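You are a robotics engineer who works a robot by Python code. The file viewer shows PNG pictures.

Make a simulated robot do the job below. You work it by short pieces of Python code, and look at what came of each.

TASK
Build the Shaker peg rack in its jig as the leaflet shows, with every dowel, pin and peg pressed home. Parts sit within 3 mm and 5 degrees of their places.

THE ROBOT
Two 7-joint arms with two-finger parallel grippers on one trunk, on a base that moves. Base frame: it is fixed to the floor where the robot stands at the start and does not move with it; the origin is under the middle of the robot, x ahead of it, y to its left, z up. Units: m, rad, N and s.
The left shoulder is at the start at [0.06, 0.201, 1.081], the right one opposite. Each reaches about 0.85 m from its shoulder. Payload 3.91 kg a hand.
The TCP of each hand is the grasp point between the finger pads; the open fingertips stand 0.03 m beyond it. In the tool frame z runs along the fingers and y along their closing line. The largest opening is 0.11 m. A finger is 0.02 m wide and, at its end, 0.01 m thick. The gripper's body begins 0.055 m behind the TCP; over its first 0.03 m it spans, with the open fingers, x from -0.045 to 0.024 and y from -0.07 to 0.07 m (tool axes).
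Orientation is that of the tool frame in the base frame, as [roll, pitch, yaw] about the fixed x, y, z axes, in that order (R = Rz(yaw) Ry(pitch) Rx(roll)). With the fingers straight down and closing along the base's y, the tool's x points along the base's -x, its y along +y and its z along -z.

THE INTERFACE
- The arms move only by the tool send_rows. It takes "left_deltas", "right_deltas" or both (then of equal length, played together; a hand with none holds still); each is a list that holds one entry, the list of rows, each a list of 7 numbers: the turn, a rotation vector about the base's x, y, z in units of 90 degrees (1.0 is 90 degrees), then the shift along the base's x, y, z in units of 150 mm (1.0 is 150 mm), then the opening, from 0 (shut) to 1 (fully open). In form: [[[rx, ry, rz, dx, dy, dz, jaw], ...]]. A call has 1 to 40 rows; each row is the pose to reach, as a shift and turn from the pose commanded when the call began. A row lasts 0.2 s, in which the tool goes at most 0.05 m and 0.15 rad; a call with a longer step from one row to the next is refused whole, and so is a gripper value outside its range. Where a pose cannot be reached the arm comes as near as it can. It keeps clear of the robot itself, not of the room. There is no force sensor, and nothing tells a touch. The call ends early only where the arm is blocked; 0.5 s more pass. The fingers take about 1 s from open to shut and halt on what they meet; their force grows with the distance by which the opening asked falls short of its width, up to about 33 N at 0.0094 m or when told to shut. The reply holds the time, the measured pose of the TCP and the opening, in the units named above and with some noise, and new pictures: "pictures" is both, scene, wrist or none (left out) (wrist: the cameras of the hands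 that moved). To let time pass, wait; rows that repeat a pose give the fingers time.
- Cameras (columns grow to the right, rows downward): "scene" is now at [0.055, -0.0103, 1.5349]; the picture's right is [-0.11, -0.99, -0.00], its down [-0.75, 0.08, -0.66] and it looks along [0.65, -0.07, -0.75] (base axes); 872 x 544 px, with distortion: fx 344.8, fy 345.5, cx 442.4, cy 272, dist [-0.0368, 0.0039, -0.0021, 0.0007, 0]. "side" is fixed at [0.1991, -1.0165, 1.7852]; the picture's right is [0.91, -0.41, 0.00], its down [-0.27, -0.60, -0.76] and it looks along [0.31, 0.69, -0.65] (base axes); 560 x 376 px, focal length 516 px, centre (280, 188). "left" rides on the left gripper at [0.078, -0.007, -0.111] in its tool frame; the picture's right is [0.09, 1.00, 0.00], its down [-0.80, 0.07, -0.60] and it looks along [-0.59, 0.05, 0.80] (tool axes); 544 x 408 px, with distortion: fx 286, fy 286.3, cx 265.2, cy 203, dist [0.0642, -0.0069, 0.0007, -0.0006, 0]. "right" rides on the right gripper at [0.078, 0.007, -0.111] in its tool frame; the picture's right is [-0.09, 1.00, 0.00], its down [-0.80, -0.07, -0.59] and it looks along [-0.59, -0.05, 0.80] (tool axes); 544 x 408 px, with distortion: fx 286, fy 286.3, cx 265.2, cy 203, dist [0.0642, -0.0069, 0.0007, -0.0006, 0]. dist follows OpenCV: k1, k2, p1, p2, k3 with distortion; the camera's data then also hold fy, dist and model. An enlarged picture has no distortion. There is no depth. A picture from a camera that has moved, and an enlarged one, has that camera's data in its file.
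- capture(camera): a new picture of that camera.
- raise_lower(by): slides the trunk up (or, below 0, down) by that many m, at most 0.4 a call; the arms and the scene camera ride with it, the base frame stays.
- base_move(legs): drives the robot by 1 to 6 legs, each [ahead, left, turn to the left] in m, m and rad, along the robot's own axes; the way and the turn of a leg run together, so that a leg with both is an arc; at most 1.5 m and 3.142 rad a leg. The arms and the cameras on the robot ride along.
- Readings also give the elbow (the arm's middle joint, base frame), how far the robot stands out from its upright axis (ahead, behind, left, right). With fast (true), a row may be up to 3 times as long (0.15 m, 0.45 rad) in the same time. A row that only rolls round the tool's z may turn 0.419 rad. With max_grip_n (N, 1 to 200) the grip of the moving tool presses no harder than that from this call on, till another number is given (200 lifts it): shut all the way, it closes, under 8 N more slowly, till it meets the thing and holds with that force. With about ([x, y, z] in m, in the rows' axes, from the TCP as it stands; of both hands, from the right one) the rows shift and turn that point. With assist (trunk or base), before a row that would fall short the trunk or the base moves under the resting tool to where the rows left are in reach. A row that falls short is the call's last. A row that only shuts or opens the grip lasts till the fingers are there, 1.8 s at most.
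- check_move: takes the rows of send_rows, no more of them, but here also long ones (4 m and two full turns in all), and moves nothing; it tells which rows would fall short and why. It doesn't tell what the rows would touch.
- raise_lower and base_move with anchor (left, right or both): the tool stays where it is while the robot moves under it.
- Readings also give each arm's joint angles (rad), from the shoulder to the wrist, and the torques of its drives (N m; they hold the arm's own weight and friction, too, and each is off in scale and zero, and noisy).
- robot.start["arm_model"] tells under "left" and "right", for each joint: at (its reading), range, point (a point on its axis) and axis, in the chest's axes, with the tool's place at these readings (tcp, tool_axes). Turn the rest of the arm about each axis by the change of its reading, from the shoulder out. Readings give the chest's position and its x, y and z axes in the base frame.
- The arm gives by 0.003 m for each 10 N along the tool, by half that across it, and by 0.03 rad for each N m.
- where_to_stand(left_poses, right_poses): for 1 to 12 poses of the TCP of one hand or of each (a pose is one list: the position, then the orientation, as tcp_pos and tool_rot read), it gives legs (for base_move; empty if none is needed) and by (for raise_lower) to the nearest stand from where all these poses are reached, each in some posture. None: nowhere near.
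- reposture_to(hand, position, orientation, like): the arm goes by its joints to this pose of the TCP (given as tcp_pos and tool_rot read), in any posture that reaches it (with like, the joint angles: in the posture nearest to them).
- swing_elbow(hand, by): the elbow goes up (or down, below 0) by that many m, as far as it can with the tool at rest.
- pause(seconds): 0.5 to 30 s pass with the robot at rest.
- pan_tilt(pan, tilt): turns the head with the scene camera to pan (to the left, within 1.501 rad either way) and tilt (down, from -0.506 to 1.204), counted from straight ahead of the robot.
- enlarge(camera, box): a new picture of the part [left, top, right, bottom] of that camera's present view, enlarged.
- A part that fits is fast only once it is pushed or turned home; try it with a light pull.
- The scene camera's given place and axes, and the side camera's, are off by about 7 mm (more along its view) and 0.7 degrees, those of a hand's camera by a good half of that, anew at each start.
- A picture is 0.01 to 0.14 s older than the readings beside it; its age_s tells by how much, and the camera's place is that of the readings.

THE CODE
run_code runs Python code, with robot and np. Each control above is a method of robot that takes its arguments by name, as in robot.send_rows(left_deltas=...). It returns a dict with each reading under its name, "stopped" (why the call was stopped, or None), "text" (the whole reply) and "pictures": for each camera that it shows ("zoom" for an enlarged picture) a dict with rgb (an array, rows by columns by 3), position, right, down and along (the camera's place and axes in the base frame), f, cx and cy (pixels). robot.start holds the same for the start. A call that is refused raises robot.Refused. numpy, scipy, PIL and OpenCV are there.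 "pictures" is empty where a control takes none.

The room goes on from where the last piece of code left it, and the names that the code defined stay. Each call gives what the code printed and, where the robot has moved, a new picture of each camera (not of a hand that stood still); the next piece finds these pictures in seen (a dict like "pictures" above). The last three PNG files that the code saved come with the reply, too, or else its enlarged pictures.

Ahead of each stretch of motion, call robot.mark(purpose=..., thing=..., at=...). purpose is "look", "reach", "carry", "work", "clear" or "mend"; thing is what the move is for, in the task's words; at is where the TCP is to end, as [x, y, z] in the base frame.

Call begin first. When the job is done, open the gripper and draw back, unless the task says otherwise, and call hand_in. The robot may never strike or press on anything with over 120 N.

Request:
begin()

```text
The code runs in /workdir/runs/start0.
t: 0.0
left_tcp_pos: [0.4444, 0.0037, 1.0642]
left_tool_rot: [3.141, -0.002, -3.14]
left_gripper_width: 0.11
left_joint angles: [-0.649, 0.618, -0.105, 1.522, -0.251, 1.206, 0.672]
left_joint torques: [-4.31, -12.85, 1.22, -6.11, 0.02, 0.08, -0.07]
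left_elbow: [0.2175, 0.1851, 1.3807]
right_tcp_pos: [0.3243, -0.3045, 1.1455]
right_tool_rot: [3.141, -0.002, 3.141]
right_gripper_width: 0.1101
right_joint angles: [0.325, -0.14, 0.272, 1.852, -0.316, 1.41, -0.005]
right_joint torques: [-1.22, -5.65, 1.8, -6.46, 0.0, 0.07, 0.08]
right_elbow: [0.0149, -0.3009, 1.3985]
trunk travel left (down, up): [-0.525, 0.065]
robot x, y, heading: [0.0002, 0.0009, -0.005]
stands out: [0.498, 0.287, 0.298, 0.375]
chest position: [0.0026, -0.001, 1.0806]
chest axes: [[1.0, 0.0, -0.0013], [0.0, 1.0, 0.0007], [0.0013, -0.0007, 1.0]]
head pan, tilt: [-0.112, 0.852]
at 0 s; pictures: scene, right, left, side
```

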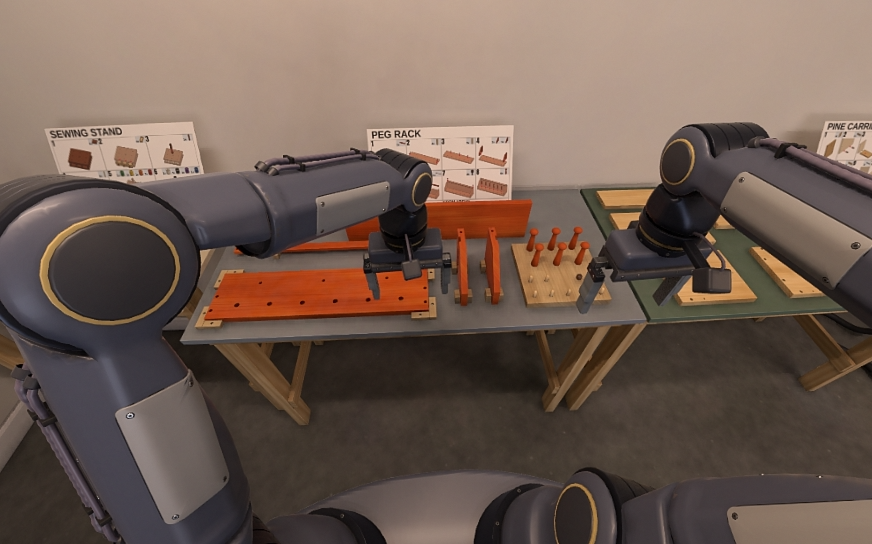

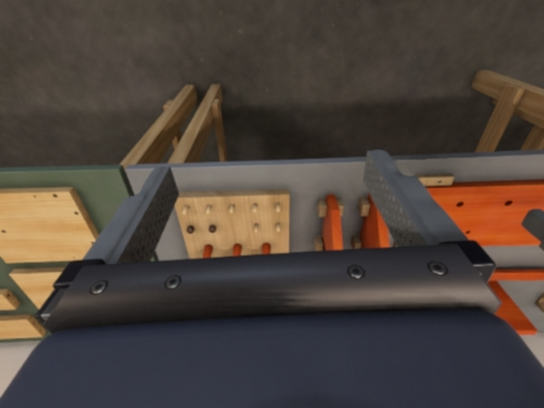

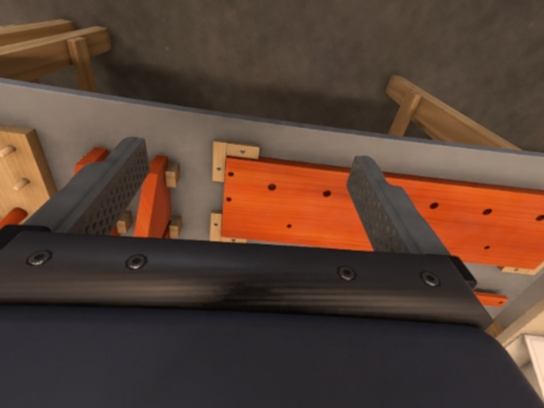

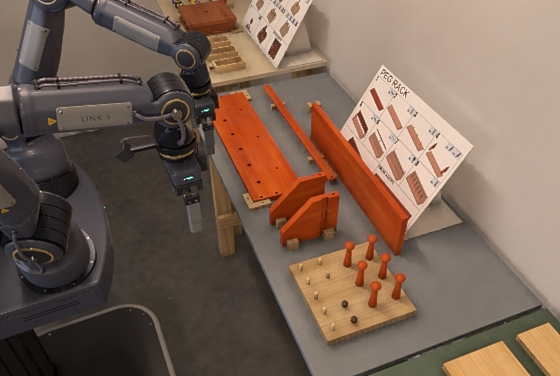

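```python
from PIL import Image
import cv2, json
def save(p, name):
    Image.fromarray(p['rgb']).save(name)
print(robot.start.keys())
r=robot.enlarge(camera="scene", box=[360,118,520,210]); save(r['pictures']['zoom'],'a.png'); print(r['text']); print({k:v for k,v in r['pictures']['zoom'].items() if k!='rgb'})
r=robot.enlarge(camera="side", box=[335,55,485,235]); save(r['pictures']['zoom'],'b.png')
print(robot.start['arm_model'])
```

```text
dict_keys(['stopped', 'text', 't', 'left_tcp_pos', 'left_tool_rot', 'left_gripper_width', 'left_joint angles', 'left_joint torques', 'left_elbow', 'right_tcp_pos', 'right_tool_rot', 'right_gripper_width', 'right_joint angles', 'right_joint torques', 'right_elbow', 'trunk travel left (down, up)', 'robot x, y, heading', 'stands out', 'chest position', 'chest axes', 'head pan, tilt', 'pictures', 'arm_model'])
5.41 times; it has an f, cx and cy of its own
{'position': array([ 0.055 , -0.0103,  1.5349]), 'right': array([-1.111e-01, -9.938e-01, -6.000e-04]), 'down': array([-0.7484,  0.084 , -0.6579]), 'along': array([ 0.6539, -0.0727, -0.7531]), 'f': 1865.4, 'cx': 449.4, 'cy': 858.3, 'age_s': 0.033}
{'left': {'at': [-0.64839, 0.61732, -0.10455, 1.52105, -0.25203, 1.2055, 0.6716], 'range': [[-2.25147, 2.25147], [-1.46608, 2.05949], [-2.56563, 2.56563], [0.03491, 2.6529], [-2.86234, 2.86234], [-2.00713, 2.00713], [-3.00197, 3.00197]], 'point': [[0.0587, 0.1469, -0.151], [0.0585, 0.2022, 0.0002], [0.1052, 0.1973, 0.0901], [0.2141, 0.1859, 0.2998], [0.2872, 0.1278, 0.2643], [0.4424, 0.0045, 0.1889], [0.4426, 0.0044, 0.1189]], 'axis': [[-0.0013, 0.3436, 0.9391], [0.6043, 0.7485, -0.273], [-0.4602, 0.0482, -0.8865], [0.5332, 0.8134, -0.2326], [-0.7319, 0.5814, 0.3555], [0.6222, 0.7829, 0.0006], [-0.0018, 0.0007, 1.0]], 'slides': [False, False,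 False, False, False, False, False], 'tcp': [0.4428, 0.0043, -0.0161], 'tool_axes': [[-1.0, -0.0001, -0.0018], [-0.0001, 1.0, -0.0007], [0.0018, -0.0007, -1.0]]}, 'right': {'at': [0.32446, -0.13893, 0.27175, 1.85249, -0.31608, 1.41075, -0.00593], 'range': [[-2.25147, 2.25147], [-1.46608, 2.05949], [-2.56563, 2.56563], [0.03491, 2.6529], [-2.86234, 2.86234], [-2.00713, 2.00713], [-3.00197, 3.00197]], 'point': [[0.0587, -0.1456, -0.1508], [0.0585, -0.2006, 0.0004], [0.0451, -0.2308, 0.0963], [0.0137, -0.3012, 0.32], [0.1123, -0.3018, 0.3043], [0.3218, -0.3031, 0.2709], [0.322, -0.3031, 0.2009]], 'axis': [[0.0013, 0.3422, -0.9396], [0.3184, 0.8906, 0.3248], [-0.1326, -0.2974, 0.9455], [0.0548, 0.9503, 0.3066], [0.9875, -0.0061, -0.1574], [0.0062, 1.0, -0.0004], [0.0019, -0.0005, -1.0]], 'slides': [False, False, False, False, False, False, False], 'tcp': [0.3222, -0.3032, 0.0659], 'tool_axes': [[-1.0, 0.0003, -0.0019], [0.0003, 1.0, -0.0005], [0.0019, -0.0005, -1.0]]}}
at 0 s; pictures: a.png, b.png
```

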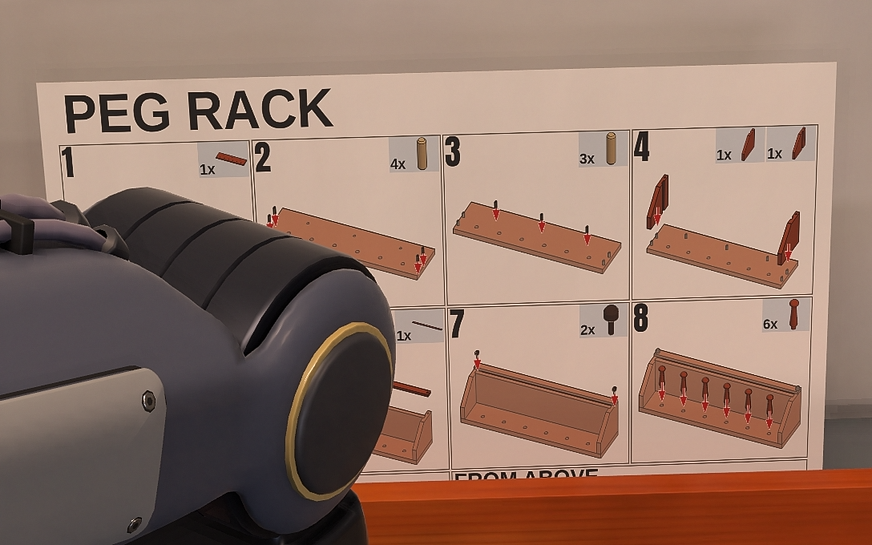

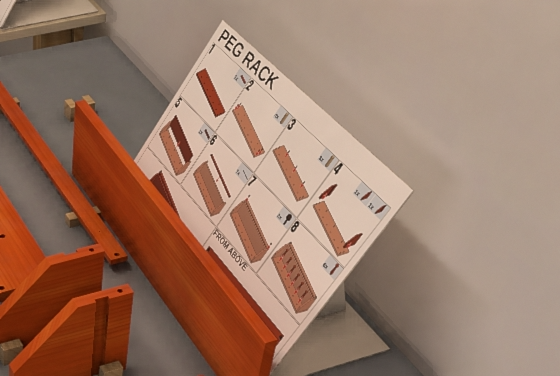

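```python
def enl(cam, box, name):
    r=robot.enlarge(camera=cam, box=box); p=r['pictures']['zoom']; save(p,name); return p
p=enl("side",[340,85,420,175],'a.png')
p=enl("side",[255,165,355,255],'b.png')
p=enl("side",[285,230,425,350],'c.png')
```

```text
at 0 s; pictures: a.png, b.png, c.png
```

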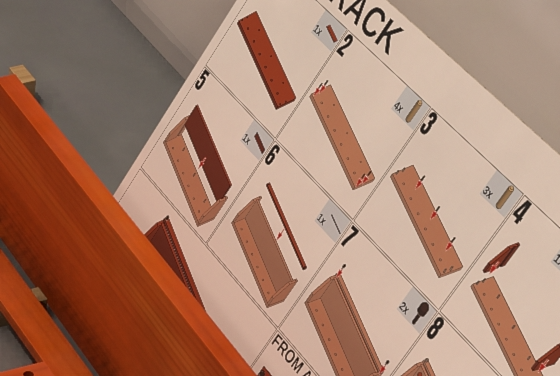

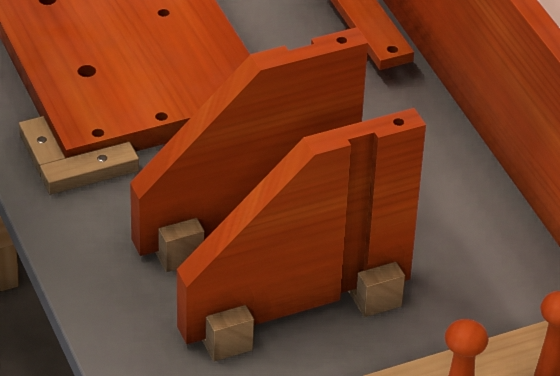

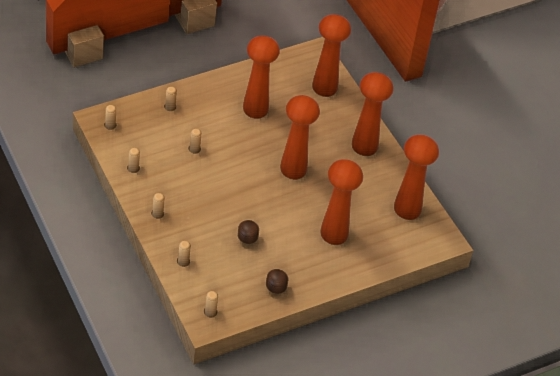

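```python
p=enl("scene",[180,225,340,335],'a.png')
p=enl("scene",[390,215,530,330],'b.png')
p=enl("scene",[495,215,625,315],'c.png')
```

```text
at 0 s; pictures: a.png, b.png, c.png
```

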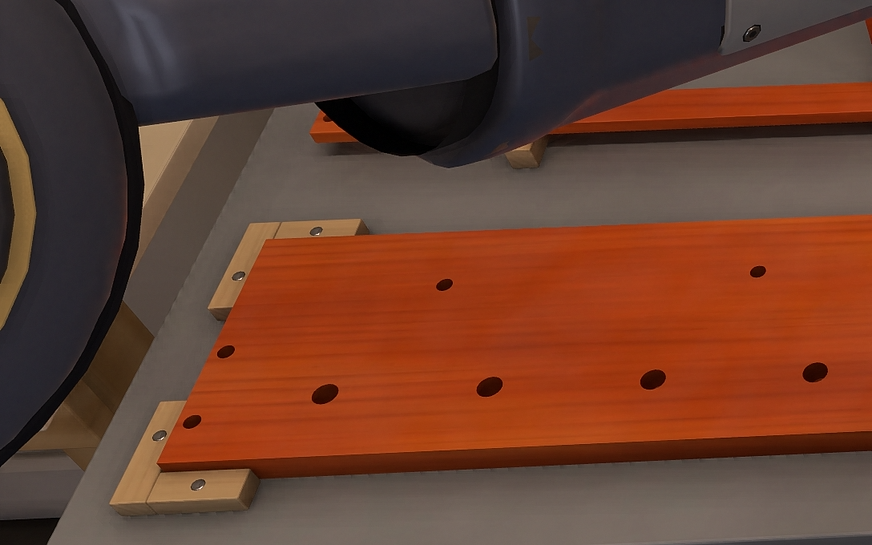

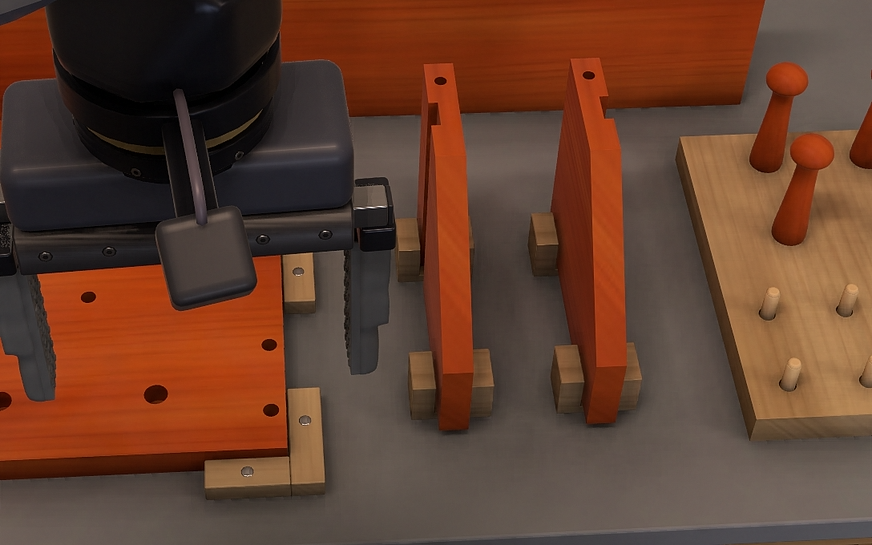

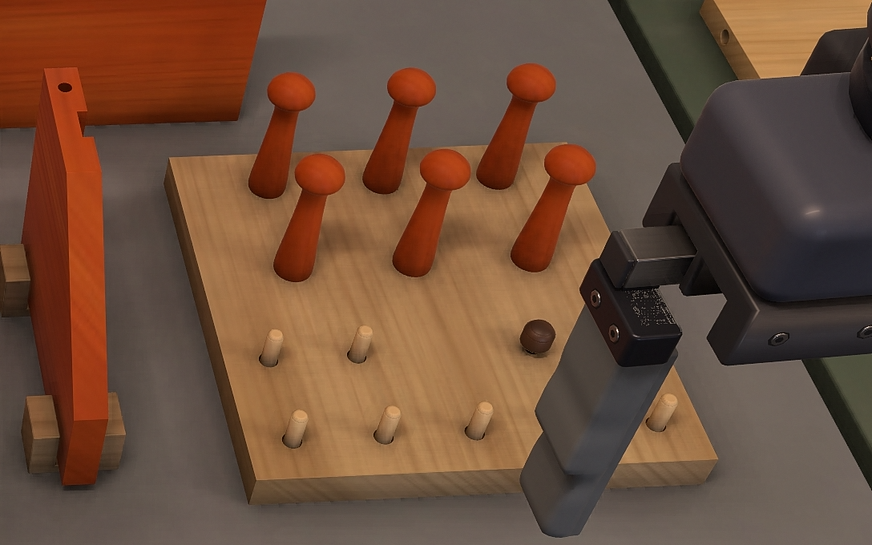

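```python
from scipy.spatial.transform import Rotation as Rot
from scipy.optimize import least_squares
np.set_printoptions(precision=4, suppress=True, linewidth=150)
for k,p in robot.start['pictures'].items():
    print(k,{a:b for a,b in p.items() if a!='rgb'})
def ray(p,uv):
    u,v=uv
    fx=p['f']; fy=p.get('fy',fx)
    if p.get('dist') is not None and np.any(np.array(p['dist'])!=0):
        K=np.array([[fx,0,p['cx']],[0,fy,p['cy']],[0,0,1.]])
        x,y=cv2.undistortPointsIter(np.array([[[u,v]]],float),K,np.array(p['dist'],float),None,None,(3,50,1e-10))[0,0]
    else:
        x,y=(u-p['cx'])/fx,(v-p['cy'])/fy
    d=x*np.array(p['right'])+y*np.array(p['down'])+np.array(p['along'])
    return np.array(p['position'],float), d/np.linalg.norm(d)
def tri(obs):
    A=np.zeros((3,3));b=np.zeros(3)
    rs=[ray(p,uv) for p,uv in obs]
    for o,d in rs:
        M=np.eye(3)-np.outer(d,d);A+=M;b+=M@o
    X=np.linalg.solve(A,b)
    return X,[round(float(np.linalg.norm(np.cross(X-o,d))),4) for o,d in rs]
def onz(p,uv,z):
    o,d=ray(p,uv); return o+d*(z-o[2])/d[2]
sb=enl("side",[255,165,355,255],'x.png'); sc=enl("side",[285,230,425,350],'x.png')
ca=enl("scene",[180,225,340,335],'x.png'); cb=enl("scene",[390,215,530,330],'x.png'); cc=enl("scene",[495,215,625,315],'x.png')
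print('hole R front',tri([(sb,(97,132)),(cb,(270,410))]))
print('hole R back',tri([(sb,(161,116)),(cb,(269,344))]))
print('peg hole 6',tri([(sb,(86,71)),(cb,(156,394))]))
print('shelf hole 3',tri([(sb,(163,12)),(cb,(88,297))]))
print('side A tophole',tri([(sb,(341,40)),(cb,(440,80))]))
print('side B tophole',tri([(sb,(398,122)),(cb,(588,75))]))
print('dowel1',tri([(sc,(110,108)),(cc,(299,414))]))
print('dowel5',tri([(sc,(211,295)),(cc,(669,398))]))
print('peg',tri([(sc,(263,49)),(cc,(320,173))]))
print('peg',tri([(sc,(421,150)),(cc,(531,82))]))
print('tray corner',tri([(sc,(73,112)),(cc,(254,480))]))
sd=enl("side",[200,70,340,210],'a.png')
se=enl("side",[300,90,420,260],'b.png')
```

```text
scene {'position': array([ 0.055 , -0.0103,  1.5349]), 'right': array([-0.1111, -0.9938, -0.0006]), 'down': array([-0.7484,  0.084 , -0.6579]), 'along': array([ 0.6539, -0.0727, -0.7531]), 'f': 344.8, 'cx': 442.4, 'cy': 272.0, 'fy': 345.5, 'dist': array([-0.0368,  0.0039, -0.0021,  0.0007,  0.    ]), 'model': 'radial', 'age_s': 0.033}
right {'position': array([ 0.2482, -0.2997,  1.2568]), 'right': array([0.089, 0.996, 0.001]), 'down': array([ 0.8011, -0.0722,  0.5943]), 'along': array([ 0.5919, -0.052 , -0.8042]), 'f': 286.0, 'cx': 265.2, 'cy': 203.0, 'fy': 286.3, 'dist': array([ 0.0642, -0.0069,  0.0007, -0.0006,  0.    ]), 'model': 'radial', 'age_s': 0.043}
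left {'position': array([ 0.3672, -0.0036,  1.1745]), 'right': array([-0.0874,  0.9962,  0.0009]), 'down': array([0.8023, 0.0699, 0.5928]), 'along': array([ 0.5905,  0.0525, -0.8054]), 'f': 286.0, 'cx': 265.2, 'cy': 203.0, 'fy': 286.3, 'dist': array([ 0.0642, -0.0069,  0.0007, -0.0006,  0.    ]), 'model': 'radial', 'age_s': 0.039}
side {'position': array([ 0.1991, -1.0165,  1.7852]), 'right': array([ 0.9116, -0.411 ,  0.    ]), 'down': array([-0.2689, -0.5965, -0.7562]), 'along': array([ 0.3108,  0.6894, -0.6543]), 'f': 516.5, 'cx': 280.0, 'cy': 188.0, 'age_s': 0.024}
hole R front (array([ 0.5853, -0.0223,  0.8248]), [0.007, 0.007])
hole R back (array([ 0.6307, -0.0253,  0.8248]), [0.007, 0.007])
peg hole 6 (array([0.6028, 0.0386, 0.8249]), [0.0069, 0.0069])
shelf hole 3 (array([0.677 , 0.0752, 0.8248]), [0.0074, 0.0074])
side A tophole (array([ 0.7069, -0.1285,  0.9425]), [0.0063, 0.0063])
side B tophole (array([ 0.7025, -0.2089,  0.9421]), [0.0063, 0.0063])
dowel1 (array([ 0.5697, -0.3038,  0.8459]), [0.0063, 0.0063])
dowel5 (array([ 0.5595, -0.4804,  0.8459]), [0.0063, 0.0063])
peg (array([ 0.6788, -0.3366,  0.8943]), [0.0065, 0.0065])
peg (array([ 0.7318, -0.4644,  0.8935]), [0.0063, 0.0063])
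tray corner (array([ 0.5496, -0.2802,  0.8253]), [0.0068, 0.0068])
at 0 s; pictures: x.png, a.png, b.png
```

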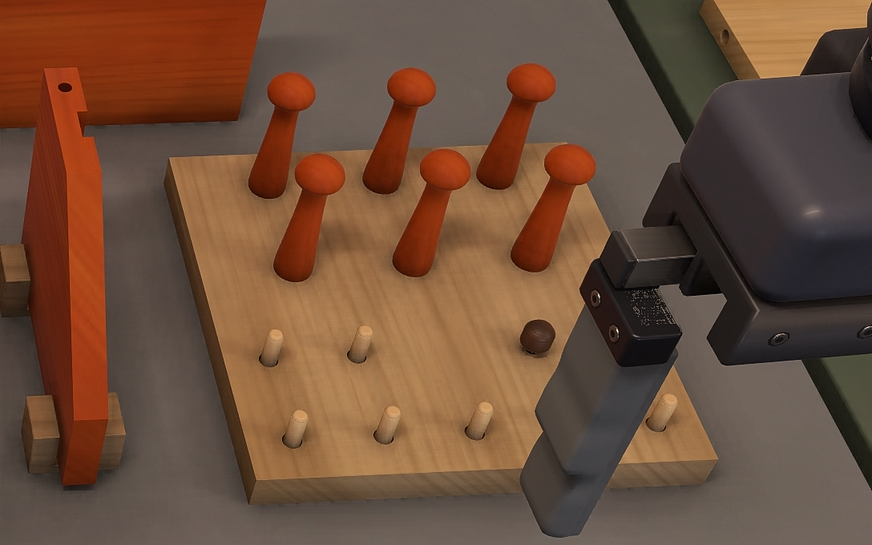

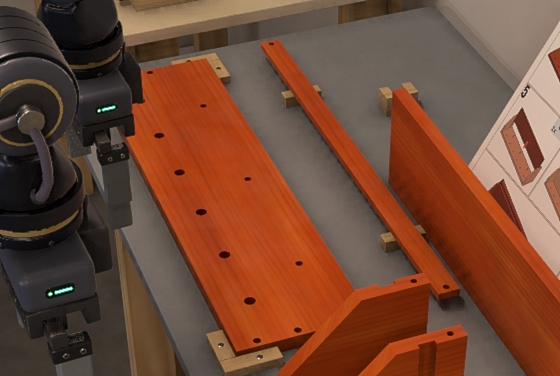

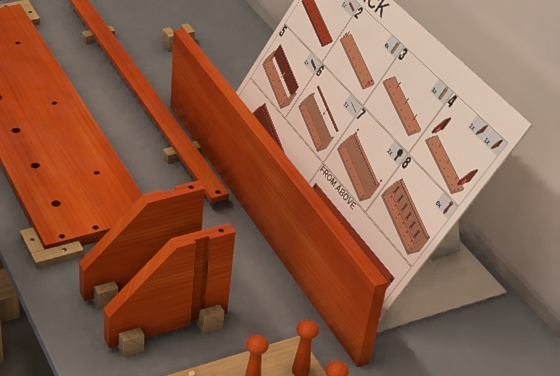

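```python
r=robot.capture(camera="left"); print(r.keys()); print(r['text'])
for i in range(4):
    r=robot.capture(camera="left"); p=r['pictures']['left']; print(p['position'],p['right'],p['along'],p['age_s'])
la=enl("left",[200,130,360,250],'a.png'); print({k:v for k,v in la.items() if k!='rgb'}, la['rgb'].shape)
lb=enl("left",[390,150,544,280],'b.png')
ra=enl("right",[165,175,305,270],'c.png')
```

```text
dict_keys(['stopped', 'text', 'taken', 'pictures'])
taken
[ 0.3672 -0.0036  1.1745] [-0.0874  0.9962  0.0009] [ 0.5905  0.0525 -0.8054] 0.039
[ 0.3672 -0.0036  1.1745] [-0.0874  0.9962  0.0009] [ 0.5905  0.0525 -0.8054] 0.039
[ 0.3672 -0.0036  1.1745] [-0.0874  0.9962  0.0009] [ 0.5905  0.0525 -0.8054] 0.039
[ 0.3672 -0.0036  1.1745] [-0.0874  0.9962  0.0009] [ 0.5905  0.0525 -0.8054] 0.039
{'position': array([ 0.3672, -0.0036,  1.1745]), 'right': array([-0.0874,  0.9962,  0.0009]), 'down': array([0.8023, 0.0699, 0.5928]), 'along': array([ 0.5905,  0.0525, -0.8054]), 'f': 977.7, 'cx': 222.0, 'cy': 248.9, 'age_s': 0.039} (410, 544, 3)
at 0 s; pictures: a.png, b.png, c.png
```

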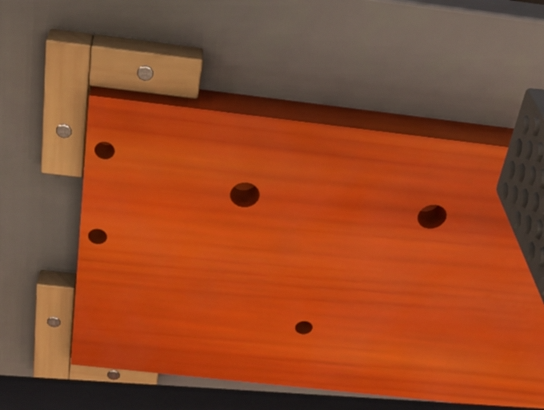

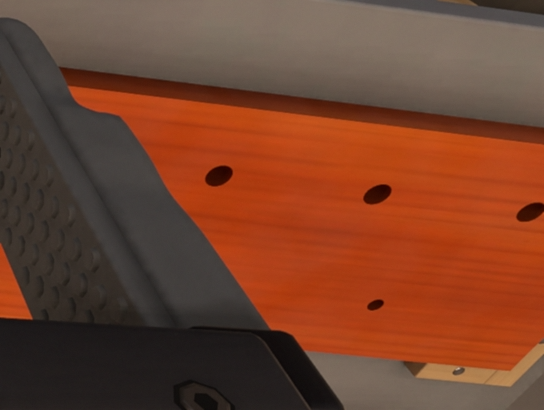

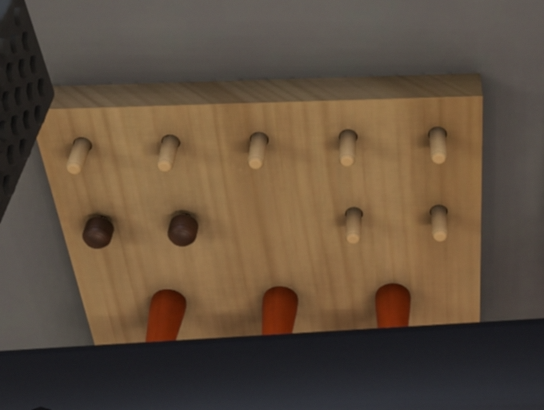

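```python
from scipy import ndimage as ndi
def camR(p): 
    M=np.array([p['right'],p['down'],p['along']],float).T
    U,_,Vt=np.linalg.svd(M); return U@Vt
def fit_hole(p,uv,rmax,ch=0,sign=1,it=3,rmin=1.5):
    im=ndi.gaussian_filter(p['rgb'][:,:,ch].astype(float),0.8)
    c=np.array(uv,float); ell=None
    th=np.linspace(0,2*np.pi,72,endpoint=False); rr=np.arange(rmin,rmax,0.2)
    for k in range(it):
        pts=[]
        for t in th:
            xs=c[0]+rr*np.cos(t); ys=c[1]+rr*np.sin(t)
            v=ndi.map_coordinates(im,[ys,xs],order=1,mode='nearest')
            g=sign*np.gradient(ndi.gaussian_filter1d(v,2)); i=np.argmax(g)
            lo,hi=max(0,i-6),min(len(g),i+7); w=np.clip(g[lo:hi]-0.5*g[i],0,None)
            r=(w@rr[lo:hi])/max(w.sum(),1e-9)
            pts.append([c[0]+r*np.cos(t),c[1]+r*np.sin(t)])
        pts=np.array(pts,np.float32); keep=np.ones(len(pts),bool)
        for j in range(4):
            ell=cv2.fitEllipse(pts[keep]); (x,y),(a,b),an=ell; an=np.radians(an)
            q=(pts-[x,y])@np.array([[np.cos(an),-np.sin(an)],[np.sin(an),np.cos(an)]])
            e=(np.hypot(q[:,0]/(a/2),q[:,1]/(b/2))-1)*(a+b)/4
            keep=np.abs(e)<max(0.4,2.5*np.median(np.abs(e)))
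        c=np.array([x,y])
    return c,(a,b),float(np.std(e[keep])),keep.mean()
OBS=[]  # (cam, reading id, pose dict, normalized xy, landmark, sigma rad)
def norm_xy(p,uv):
    o,d=ray(p,uv); q=np.linalg.solve(np.array([p['right'],p['down'],p['along']],float).T,d); return q[:2]/q[2]
def add(cam,rid,p,name,uv,sig=0.5):
    OBS.append(dict(cam=cam,rid=rid,pos=np.array(p['position'],float),R=camR(p),xy=norm_xy(p,uv),lm=name,sig=sig/p['f']))
H={'ca':('scene',ca,dict(dL1=(192,421),dL2=(225,351),p1=(325,393),p2=(489,386),p3=(652,379),p4=(815,371),s1=(444,285),s2=(757,271))),
'cb':('scene',cb,dict(dR1=(270,410),dR2=(269,344),p6=(156,394),s3=(88,297),tA=(440,80),tB=(588,75))),
'sb':('side',sb,dict(dR1=(97,132),dR2=(161,116),p6=(86,71),s3=(163,12),tA=(341,40),tB=(398,122),rR=(392,49))),
'sd':('side',sd,dict(p6=(250,300),p5=(224,254),p4=(201,211),p3=(179,172),p2=(159,135),s3=(298,263),s2=(247,178),s1=(203,105))),
'la':('left',la,dict(dR1=(104,150),dR2=(97,236),p6=(244,194),p5=(431,216),s3=(303,327))),
'lb':('left',lb,dict(p3=(218,175),p2=(376,193),s1=(375,304)))}
for k,(cam,p,d) in H.items():
    for n,uv in d.items():
        dist=np.linalg.norm(onz(p,uv,0.825)-p['position'])
        rm=(0.0062 if n[0]=='p' else 0.0042)*p['f']/dist*1.5+1
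        c,ab,e,kp=fit_hole(p,uv,rm)
        print(k,n,c,'dia mm %.1f'%(max(ab)/p['f']*(onz(p,uv,0.825)-p['position'])@p['along']*1000 if False else max(ab)/p['f']*((onz(p,uv,0.825)-p['position'])@p['along'])*1000),round(e,2),round(kp,2))
        if n!='rR': add(cam,cam+'0',p,n,c,0.4)
for cam,p,d in [('right',ra,dict(D1=(437,156),D2=(347,159),D3=(255,162),D4=(166,165),D5=(75,168),D6=(440,234),D7=(353,237))),
 ('scene',cc,dict(D1=(299,414),D2=(392,410),D3=(485,406),D5=(669,398),D6=(275,334),D7=(364,330))),
 ('side',sc,dict(D1=(110,108),D2=(134,152),D3=(158,197),D4=(184,246),D5=(211,295),D6=(171,90),D7=(195,133)))]:
    for n,uv in d.items(): add(cam,cam+'0',p,n,uv,1.2)
```

```text
ca dL1 [191.6423 421.3643] dia mm 10.0 0.06 1.0
ca dL2 [225.4763 351.3763] dia mm 9.9 0.08 1.0
ca p1 [324.5666 393.695 ] dia mm 14.8 0.06 1.0
ca p2 [489.1412 386.3773] dia mm 14.3 0.05 1.0
ca p3 [652.4884 379.123 ] dia mm 13.9 0.1 1.0
ca p4 [814.7554 371.9292] dia mm 13.5 0.06 1.0
ca s1 [444.0826 284.3985] dia mm 9.4 0.06 1.0
ca s2 [757.5358 271.2391] dia mm 8.9 0.05 1.0
cb dR1 [270.6165 409.6873] dia mm 8.5 0.04 1.0
cb dR2 [268.766  344.4305] dia mm 8.4 0.03 1.0
cb p6 [155.3792 393.9943] dia mm 12.9 0.06 1.0
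cb s3 [ 87.9233 296.7661] dia mm 8.5 0.05 1.0
cb tA [440.0476  80.5123] dia mm 7.7 0.04 1.0
cb tB [588.3112  74.9305] dia mm 7.8 0.05 1.0
sb dR1 [ 97.4911 132.5125] dia mm 8.0 0.06 1.0
sb dR2 [160.9819 116.0593] dia mm 8.0 0.06 1.0
sb p6 [86.3123 70.6129] dia mm 12.5 0.06 1.0
sb s3 [163.0856  12.3792] dia mm 8.0 0.05 1.0
sb tA [341.2939  39.7839] dia mm 7.0 0.07 1.0
sb tB [398.1414 121.5617] dia mm 7.0 0.06 1.0
sb rR [391.9322  48.9333] dia mm 7.5 0.09 1.0
sd p6 [249.3167 300.4177] dia mm 11.9 0.04 1.0
sd p5 [224.1013 254.3271] dia mm 11.8 0.06 1.0
sd p4 [200.7402 211.6209] dia mm 11.9 0.07 1.0
sd p3 [179.0322 171.975 ] dia mm 11.6 0.05 1.0
sd p2 [158.7526 135.0907] dia mm 11.7 0.08 1.0
sd s3 [298.6166 262.9354] dia mm 7.1 0.04 1.0
sd s2 [247.2092 178.4063] dia mm 7.1 0.03 1.0
sd s1 [202.9447 105.3373] dia mm 7.2 0.04 1.0
la dR1 [104.1298 150.0349] dia mm 8.2 0.04 1.0
la dR2 [ 97.0712 235.9981] dia mm 8.2 0.03 1.0
la p6 [244.2956 194.3659] dia mm 12.4 0.05 1.0
la p5 [431.5209 216.2106] dia mm 12.6 0.07 1.0
la s3 [303.3318 327.1771] dia mm 8.0 0.04 1.0
lb p3 [218.4239 175.5089] dia mm 13.7 0.07 1.0
lb p2 [376.945  193.9501] dia mm 14.3 0.06 1.0
lb s1 [375.0159 304.4911] dia mm 9.1 0.07 1.0
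at 0 s; pictures: none, as the robot has not moved
```

```python
from scipy.sparse import lil_matrix
CAMS=['scene','side','left','right']
CPRI={'scene':(0.007,0.009),'side':(0.007,0.009),'left':(0.003,0.005),'right':(0.003,0.005)}
CAL={c:np.zeros(6) for c in CAMS}; LM={}; RN={}
def zgroup(n):
    if n in('dR1','dR2','dL1','dL2','s1','s2','s3') or (n[0]=='p' and n[1].isdigit()): return 'board'
    if n[0]=='D': return 'dowel'
    if n in('tA','tB'): return 'sidetop'
    if n[0]=='T': return 'tray'
    if n[0]=='G': return 'peghead'
    return None
TOBS=[] # tool-frame observations: dict(cam,pos,R (nominal cam in tool), xy, fn)
def BA(verbose=True):
    global LM
    names=sorted({o['lm'] for o in OBS}); rids=sorted({o['rid'] for o in OBS})
    groups=sorted({zgroup(n) for n in names}-{None})
    for n in names:
        if n not in LM:
            os_=[o for o in OBS if o['lm']==n]
            A=np.diag([0,0,1e-3]);b=np.array([0,0,0.83e-3])
            for o in os_:
                d=o['R']@np.r_[o['xy'],1];d/=np.linalg.norm(d);M=np.eye(3)-np.outer(d,d);A=A+M;b=b+M@o['pos']
            LM[n]=np.linalg.solve(A,b)
    x0=np.concatenate([CAL[c] for c in CAMS]+[RN.get(r,np.zeros(6)) for r in rids]+[LM[n] for n in names]+[[np.mean([LM[n][2] for n in names if zgroup(n)==g])] for g in groups])
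    ci=np.array([CAMS.index(o['cam']) for o in OBS]); ri=np.array([rids.index(o['rid']) for o in OBS]); li=np.array([names.index(o['lm']) for o in OBS])
    P=np.array([o['pos'] for o in OBS]);Rm=np.array([o['R'] for o in OBS]);XY=np.array([o['xy'] for o in OBS]);S=np.array([o['sig'] for o in OBS])
    rcam={o['rid']:o['cam'] for o in OBS}
    rs=np.array([[1e-5]*6 if rcam[r]=='side' else RSIG[rcam[r]] for r in rids])
    cs=np.array([[CPRI[c][0]]*3+[CPRI[c][1]]*3 for c in CAMS])
    gl=[(i,groups.index(zgroup(n))) for i,n in enumerate(names) if zgroup(n)]
    nr=len(rids);nl=len(names)
    def un(x): return x[:24].reshape(4,6),x[24:24+6*nr].reshape(nr,6),x[24+6*nr:24+6*nr+3*nl].reshape(nl,3),x[24+6*nr+3*nl:]
    def f(x,parts=False):
        C,Rr,L,G=un(x); D=C[ci]+Rr[ri]
        q=np.einsum('nji,nj->ni',Rm,L[li]-P)-D[:,:3]
        q=Rot.from_rotvec(D[:,3:]).inv().apply(q)
        e=(q[:,:2]/q[:,2:]-XY)/S[:,None]
        if parts: return e
        e=e/np.sqrt(np.sqrt(1+(e**2).sum(1,keepdims=True)/9))
        ex=[fn(C,dict(zip(names,L))) for fn in EXTRA]
        return np.concatenate([e.ravel(),(C/cs).ravel(),(Rr/rs).ravel(),[(L[i,2]-G[g])/0.0001 for i,g in gl],(L[:,2]-0.85)/0.3]+ex)
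    s=least_squares(f,x0,x_scale=0.001,method='lm')
    C,Rr,L,G=un(s.x)
    for i,c in enumerate(CAMS): CAL[c]=C[i].copy()
    for i,r in enumerate(rids): RN[r]=Rr[i].copy()
    for i,n in enumerate(names): LM[n]=L[i].copy()
    cov=np.linalg.inv(s.jac.T@s.jac); sd_=np.sqrt(np.diag(cov)); Cs,_,Ls,_=un(sd_)
    e=f(s.x,True)
    if verbose:
        print('rms',np.sqrt((e**2).mean()),'n',len(e))
        for i,c in enumerate(CAMS): print(c,C[i]*1000,'+-',(Cs[i]*1000).round(1))
        for i,n in enumerate(names): print(n,L[i],(Ls[i]*1000).round(1))
    for o,ee in zip(OBS,e):
        if np.linalg.norm(ee)>3.5: print('outlier',o['rid'],o['lm'],ee)
RSIG={'scene':[0.0005]*3+[0.0015]*3,'left':[0.0004]*3+[0.0015]*3,'right':[0.0004]*3+[0.0015]*3}
EXTRA=[]
BA()
```

```text
rms 0.317072737719034 n 56
scene [ 5.1153  2.9407 10.7259  4.7011 -1.5433 -4.2313] +- [3.3 3.7 3.2 4.2 3.8 3.1]
side [ 2.9785  3.9795  4.6932 -8.4526 -2.9666 -1.942 ] +- [4.5 3.4 5.9 2.  3.1 3.7]
left [ 2.8376  2.3866  2.9122 -0.585   4.5494 -0.0201] +- [2.5 2.3 2.4 3.5 3.1 3. ]
right [-2.458  -1.3153 -5.8506  1.8238 -5.1433  1.6957] +- [2.4 2.4 2.4 4.2 4.2 3.7]
D1 [ 0.5718 -0.3098  0.8372] [3.  2.5 3.6]
D2 [ 0.5696 -0.3536  0.8372] [3.  2.6 3.6]
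D3 [ 0.5672 -0.3978  0.8372] [3.  2.7 3.6]
D4 [ 0.5649 -0.4411  0.8372] [3.1 2.9 3.6]
D5 [ 0.5627 -0.4854  0.8372] [3.1 3.  3.6]
D6 [ 0.6216 -0.3121  0.8372] [3.2 2.6 3.6]
D7 [ 0.6193 -0.3561  0.8372] [3.2 2.7 3.6]
dL1 [0.6135 0.5154 0.8155] [3.9 5.5 3.7]
dL2 [0.6585 0.513  0.8155] [4.1 5.5 3.7]
dR1 [ 0.586  -0.0292  0.8154] [3.  2.6 3.7]
dR2 [ 0.631  -0.0315  0.8155] [3.2 2.7 3.7]
p1 [0.6243 0.4527 0.8155] [3.8 5.1 3.7]
p2 [0.62   0.3686 0.8155] [3.7 4.5 3.7]
p3 [0.6158 0.2846 0.8155] [3.5 4.  3.7]
p4 [0.6116 0.2005 0.8155] [3.4 3.5 3.7]
p5 [0.6073 0.1164 0.8155] [3.2 3.1 3.7]
p6 [0.6031 0.0322 0.8154] [3.1 2.8 3.7]
s1 [0.6938 0.4089 0.8155] [4.1 4.8 3.7]
s2 [0.6852 0.2388 0.8155] [3.7 3.8 3.7]
s3 [0.6767 0.0686 0.8155] [3.5 3.  3.7]
tA [ 0.707  -0.1337  0.934 ] [3.4 2.5 3.2]
tB [ 0.7029 -0.2138  0.9341] [3.4 2.5 3.2]
at 0 s; pictures: none, as the robot has not moved
```

```python
def corr(p,cam,rid=None):
    D=CAL[cam]+(RN[rid] if rid in RN else 0); R=camR(p); q=dict(p)
    q['position']=np.array(p['position'])+R@D[:3]; R2=R@Rot.from_rotvec(D[3:]).as_matrix()
    q['right'],q['down'],q['along']=R2.T; return q
def proj(p,X):
    X=np.atleast_2d(X); q=(X-p['position'])@camR(p); x=q[:,0]/q[:,2]; y=q[:,1]/q[:,2]
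    if p.get('dist') is not None:
        k1,k2,p1,p2,k3=p['dist']; r2=x*x+y*y; a=1+k1*r2+k2*r2*r2
        x,y=x*a+2*p1*x*y+p2*(r2+2*x*x), y*a+p1*(r2+2*y*y)+2*p2*x*y
    return np.squeeze(np.c_[x*p['f']+p['cx'],y*p.get('fy',p['f'])+p['cy']])
Sb,Sc,Sd,Se=[corr(p,'side') for p in(sb,sc,sd,se)]; Ca,Cb,Cc=[corr(p,'scene','scene0') for p in(ca,cb,cc)]
print('sideB top back right',tri([(Sb,(425,122)),(Cb,(601,58))]))
print('sideB top back left',tri([(Sb,(414,108)),(Cb,(570,59))]))
print('sideB top front right',tri([(Sb,(314,152)),(Cb,(618,147))]))
print('sideB nose top right',tri([(Sb,(187,287)),(Cb,(625,366))]))
print('sideB nose bottom right',tri([(Sb,(187,344)),(Cb,(617,422))]))
print('board corner',tri([(Sb,(65,150)),(Cb,(287,455))]))
print('tray corner top',tri([(Sc,(73,112)),(Cc,(254,480))]))
print('tray corner top r',tri([(Sc,(194,348)),(Cc,(718,459))]))
print('tray corner bottom r',tri([(Sc,(196,363)),(Cc,(709,484))]))
for a,b in [((263,49),(320,173)),((302,109),(445,169)),((345,174),(570,163)),((334,28),(291,91)),((376,86),(411,87)),((421,150),(531,82))]: print('peg',tri([(Sc,a),(Cc,b)]))
print('pin',tri([(Sc,(248,231)),(Cc,(537,336))]))
cd=enl("scene",[430,185,560,265],'a.png'); ce=enl("scene",[300,200,400,275],'b.png'); sf=enl("side",[0,150,280,376],'c.png')
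```

```text
sideB top back right (array([ 0.7151, -0.2229,  0.9357]), [0.0009, 0.0009])
sideB top back left (array([ 0.7174, -0.2067,  0.9336]), [0.0001, 0.0001])
sideB top front right (array([ 0.6459, -0.2177,  0.9348]), [0.0, 0.0])
sideB nose top right (array([ 0.5672, -0.2144,  0.8527]), [0.0004, 0.0004])
sideB nose bottom right (array([ 0.5665, -0.2159,  0.8045]), [0.0006, 0.0006])
board corner (array([ 0.5592, -0.0352,  0.8131]), [0.0017, 0.0017])
tray corner top (array([ 0.5515, -0.286 ,  0.8168]), [0.0002, 0.0002])
tray corner top r (array([ 0.539 , -0.5066,  0.8185]), [0.0003, 0.0003])
tray corner bottom r (array([ 0.5394, -0.5085,  0.8005]), [0.002, 0.002])
peg (array([ 0.6803, -0.3414,  0.8863]), [0.0, 0.0])
peg (array([ 0.6767, -0.403 ,  0.8863]), [0.0002, 0.0002])
peg (array([ 0.6738, -0.4653,  0.8867]), [0.0001, 0.0001])
peg (array([ 0.74  , -0.3442,  0.8859]), [0.0002, 0.0002])
peg (array([ 0.737 , -0.4061,  0.886 ]), [0.0002, 0.0002])
peg (array([ 0.7338, -0.4685,  0.886 ]), [0.0001, 0.0001])
pin (array([ 0.6148, -0.4441,  0.8278]), [0.0004, 0.0004])
at 0 s; pictures: a.png, b.png, c.png
```

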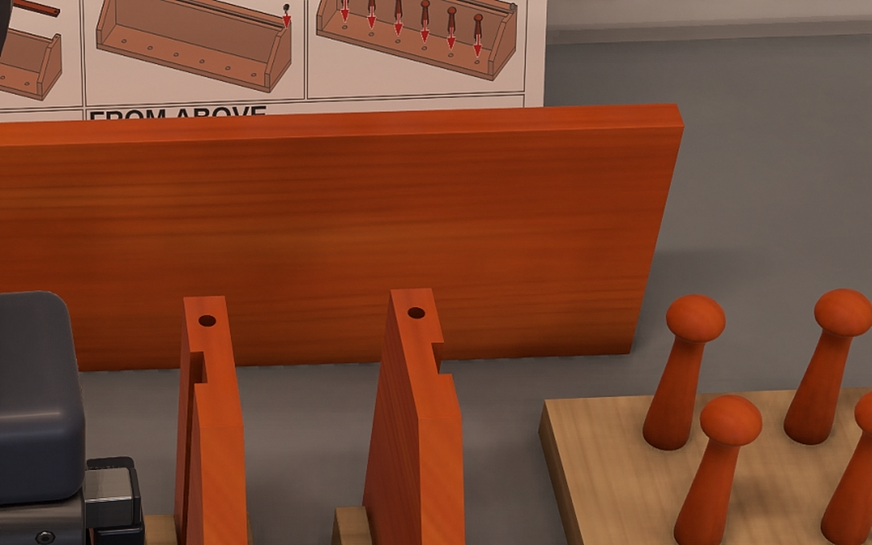

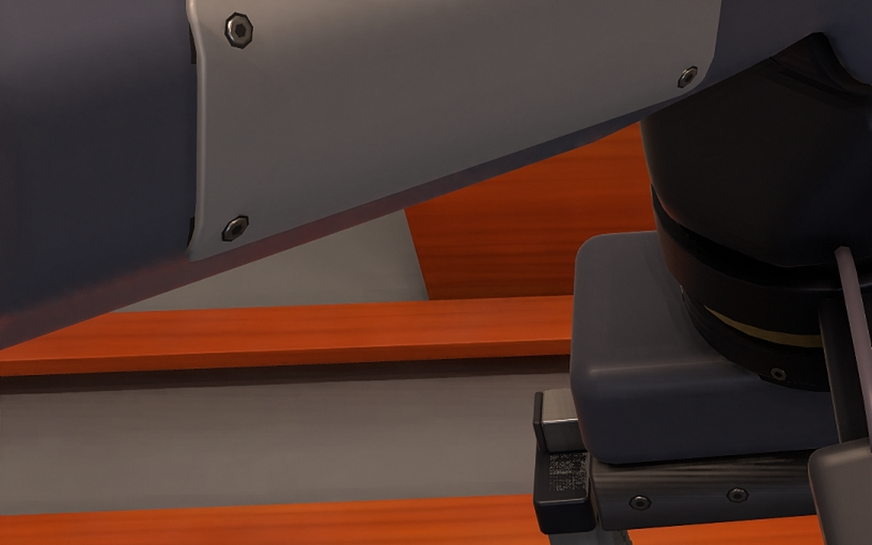

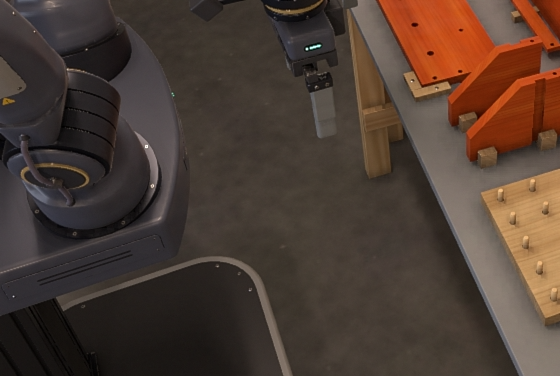

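```python
Cd=corr(cd,'scene','scene0'); Sf=corr(sf,'side'); C0=corr(robot.start['pictures']['scene'],'scene','scene0'); S0=corr(robot.start['pictures']['side'],'side')
print('shelf top right back',tri([(Cd,(677,104)),(Se,(390,282))]))
print('shelf top right front',tri([(Cd,(683,126)),(Se,(376,287))]))
print('shelf bottom right front',tri([(Cd,(630,353)),(Se,(357,366))]))
print('shelf top left front',onz(Sd,(392,91),0.933),'back',onz(Sd,(405,88),0.933))
for z in(0.815,0.82,0.825,0.83): print('rail holes',z,onz(Sd,(271,44),z),onz(Sb,(391.9,48.9),z), onz(Ca,(327,119),z))
print('table edge',[onz(C0,uv,0.798) for uv in[(182,341),(420,333),(646,321)]])
print('feet',[onz(C0,uv,0.0) for uv in[(303,425),(549,412),(573,410)]])
for z in(0.2,0.25,0.3,0.35): print('base',z,onz(Sf,(215,258),z),onz(Sf,(262,290),z),onz(Sf,(290,375),z))
print('chest front',[onz(C0,(425,472),z) for z in(0.9,0.93,0.96)],[onz(Sf,(175,94),z) for z in(0.9,0.93,0.96)])
print('chest led', tri([(C0,(425,472)),(Sf,(178,125))]))
yaw=np.pi-0.0504
def P(x,y,z): return [x,y,z,np.pi,0,yaw]
Lp=[P(0.572,-0.31,0.855),P(0.6135,0.515,0.85),P(0.6585,0.513,0.85),P(0.72,0.51,0.99),P(0.615,-0.444,0.85),P(0.68,-0.341,0.90),P(0.66,-0.214,0.93),P(0.74,-0.344,0.9),P(0.78,0.24,0.84)]
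Rp=[P(0.563,-0.485,0.855),P(0.586,-0.03,0.85),P(0.677,0.068,0.85),P(0.734,-0.468,0.9),P(0.6116,0.2,0.9)]
r=robot.where_to_stand(left_poses=Lp,right_poses=Rp); print(r['text'])
r=robot.where_to_stand(left_poses=Lp); print(r['text'])
```

```text
shelf top right back (array([ 0.8303, -0.3533,  0.9271]), [0.0011, 0.0011])
shelf top right front (array([ 0.8144, -0.352 ,  0.9263]), [0.0001, 0.0001])
shelf bottom right front (array([ 0.8123, -0.3514,  0.7999]), [0.0009, 0.0009])
shelf top left front [0.8398 0.1754 0.933 ] back [0.8561 0.175  0.933 ]
rail holes 0.815 [0.8323 0.5144 0.815 ] [ 0.8056 -0.0325  0.815 ] [0.8346 0.5106 0.815 ]
rail holes 0.82 [0.829  0.5064 0.82  ] [ 0.8025 -0.0376  0.82  ] [0.8292 0.5069 0.82  ]
rail holes 0.825 [0.8258 0.4985 0.825 ] [ 0.7994 -0.0427  0.825 ] [0.8237 0.5032 0.825 ]
rail holes 0.83 [0.8225 0.4905 0.83  ] [ 0.7962 -0.0478  0.83  ] [0.8183 0.4995 0.83  ]
table edge [array([0.54  , 0.5696, 0.798 ]), array([ 0.5057, -0.0098,  0.798 ]), array([ 0.4774, -0.5792,  0.798 ])]
feet [array([0.5908, 0.5264, 0.    ]), array([ 0.5349, -0.538 ,  0.    ]), array([ 0.5309, -0.646 ,  0.    ])]
base 0.2 [0.1608 0.2527 0.2   ] [0.2355 0.129  0.2   ] [ 0.238  -0.0857  0.2   ]
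base 0.25 [0.1621 0.2125 0.25  ] [0.2345 0.0927 0.25  ] [ 0.2369 -0.1151  0.25  ]
base 0.3 [0.1634 0.1723 0.3   ] [0.2334 0.0564 0.3   ] [ 0.2358 -0.1446  0.3   ]
base 0.35 [0.1647 0.1321 0.35  ] [0.2323 0.0202 0.35  ] [ 0.2346 -0.1741  0.35  ]
chest front [array([ 0.1824, -0.0015,  0.9   ]), array([ 0.1764, -0.0022,  0.93  ]), array([ 0.1705, -0.0029,  0.96  ])] [array([0.1858, 0.0087, 0.9   ]), array([ 0.1864, -0.0263,  0.93  ]), array([ 0.1869, -0.0613,  0.96  ])]
chest led (array([ 0.1844, -0.0019,  0.8508]), [0.0077, 0.0077])
legs: [[0.3, -0.075, 0.0], [0.0, 0.0, -0.262]]
by: 0.0
legs: [[0.3, -0.15, 0.0], [0.0, 0.0, -0.262]]
by: 0.0
at 0 s; pictures: scene, side
```

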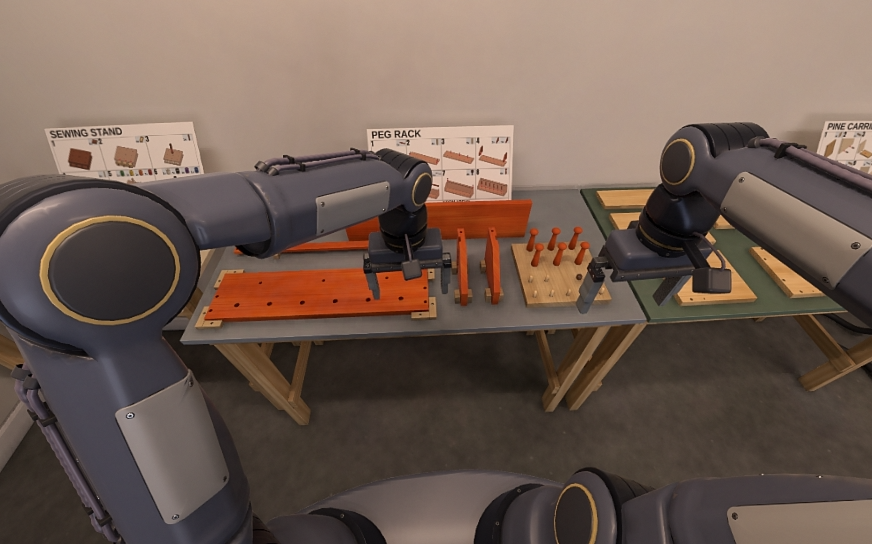

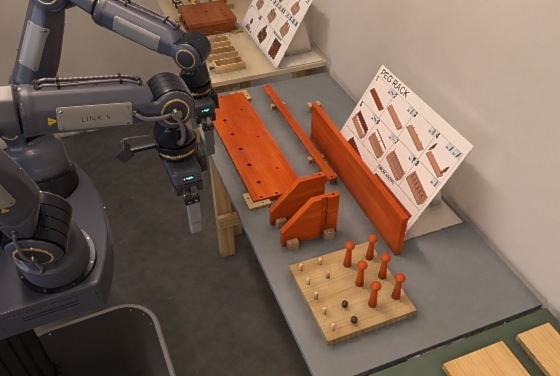

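```python
def RD(yaw=0.0,pitch=0.0):
    return Rot.from_euler('z',yaw)*Rot.from_euler('y',pitch)*Rot.from_euler('xyz',[np.pi,0,np.pi])
CMD={h:dict(p=np.array(robot.start[h+'_tcp_pos'],float),R=RD(0),j=0.11) for h in('left','right')}
def row(h,p,R,j):
    c=CMD[h]; return [float(v) for v in np.r_[(R*c['R'].inv()).as_rotvec()/(np.pi/2),(np.array(p)-c['p'])/0.15,np.clip(j/0.11,0,1)]]
def to_now(p,yaw,st):
    bx,by,th=st; q=Rot.from_euler('z',-th).apply(np.array(p)-[bx,by,0]); return q,RD(yaw-th)
Y0=-0.0504
def chk(st):
    park=np.array([0.22,-0.56,1.12])
    Ls=[(0.572,-0.31,0.95),(0.572,-0.31,0.85),(0.60,-0.31,1.02),(0.6135,0.515,0.95),(0.6135,0.515,0.84),(0.73,0.51,1.04),(0.615,-0.444,1.02),(0.615,-0.444,0.845),(0.737,-0.406,0.9),(0.737,-0.406,1.0)]
    lr=[row('left',CMD['left']['p'],RD(0),0.03)]+[row('left',*to_now(p,Y0,st),0.03) for p in Ls]
    rr=[row('right',park,RD(-0.3),0.03)]*len(lr)
    try: print(st,'L',robot.check_move(left_deltas=[lr],right_deltas=[rr])['text'])
    except robot.Refused as e: print('ref',e)
    Rs=[(0.563,-0.485,0.95),(0.563,-0.485,0.85),(0.567,-0.398,0.85),(0.58,-0.3,1.0),(0.586,-0.03,0.84),(0.677,0.068,0.84),(0.607,0.116,0.9),(0.70,-0.035,1.04),(0.734,-0.468,0.9)]
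    rr=[row('right',CMD['right']['p'],RD(0),0.03)]+[row('right',*to_now(p,Y0,st),0.03) for p in Rs]
    lr=[row('left',[0.35,0.5,1.1],RD(0),0.03)]*len(rr)
    try: print(st,'R',robot.check_move(left_deltas=[lr],right_deltas=[rr])['text'])
    except robot.Refused as e: print('ref',e)
for st in[(0.26,-0.11,-0.05),(0.26,-0.09,-0.2),(0.24,-0.11,-0.15)]: chk(st)
```

```text
(0.26, -0.11, -0.05) L every row is in reach
(0.26, -0.11, -0.05) R every row is in reach
(0.26, -0.09, -0.2) L every row is in reach
(0.26, -0.09, -0.2) R every row is in reach
(0.24, -0.11, -0.15) L every row is in reach
(0.24, -0.11, -0.15) R every row is in reach
at 0 s; pictures: scene, side
```

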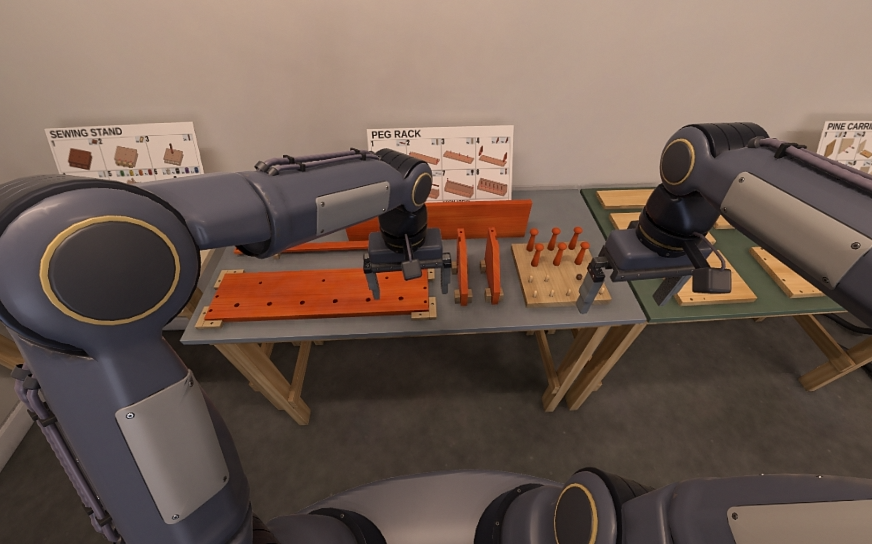

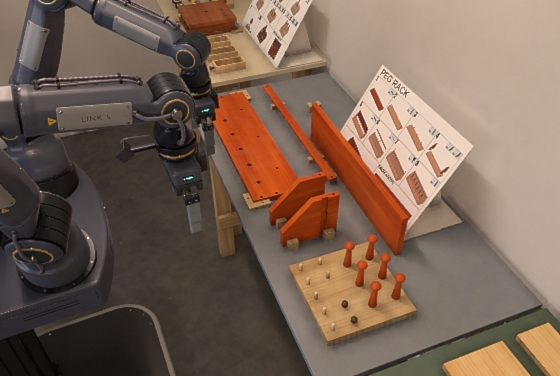

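```python
robot.mark(purpose="reach",thing="dowels in the tray",at=[0.55,-0.435,1.145])
r=robot.base_move(legs=[[0.265,-0.087,-0.10]]); print(r['text']); LAST=r
```

```text
t: 2.3
left_tcp_pos: [0.7049, -0.1398, 1.0626]
left_tool_rot: [3.139, -0.002, 3.044]
left_gripper_width: 0.11
left_joint angles: [-0.648, 0.618, -0.105, 1.52, -0.251, 1.208, 0.67]
left_joint torques: [-4.57, -13.4, 1.31, -5.91, 0.0, 0.11, -0.08]
left_elbow: [0.4926, 0.0652, 1.3783]
right_tcp_pos: [0.5551, -0.4338, 1.1451]
right_tool_rot: [3.14, -0.004, 3.044]
right_gripper_width: 0.1101
right_joint angles: [0.325, -0.136, 0.271, 1.852, -0.316, 1.412, -0.007]
right_joint torques: [-1.35, -6.3, 1.81, -6.4, 0.07, 0.15, 0.05]
right_elbow: [0.2458, -0.401, 1.4035]
trunk travel left (down, up): [-0.525, 0.065]
robot x, y, heading: [0.2627, -0.1, -0.095]
stands out: [0.499, 0.287, 0.297, 0.375]
chest position: [0.2625, -0.0999, 1.0811]
chest axes: [[0.9952, -0.098, -0.0017], [0.098, 0.9952, 0.0008], [0.0016, -0.001, 1.0]]
head pan, tilt: [-0.112, 0.852]
at 2 s; pictures: scene, right, left, side
```

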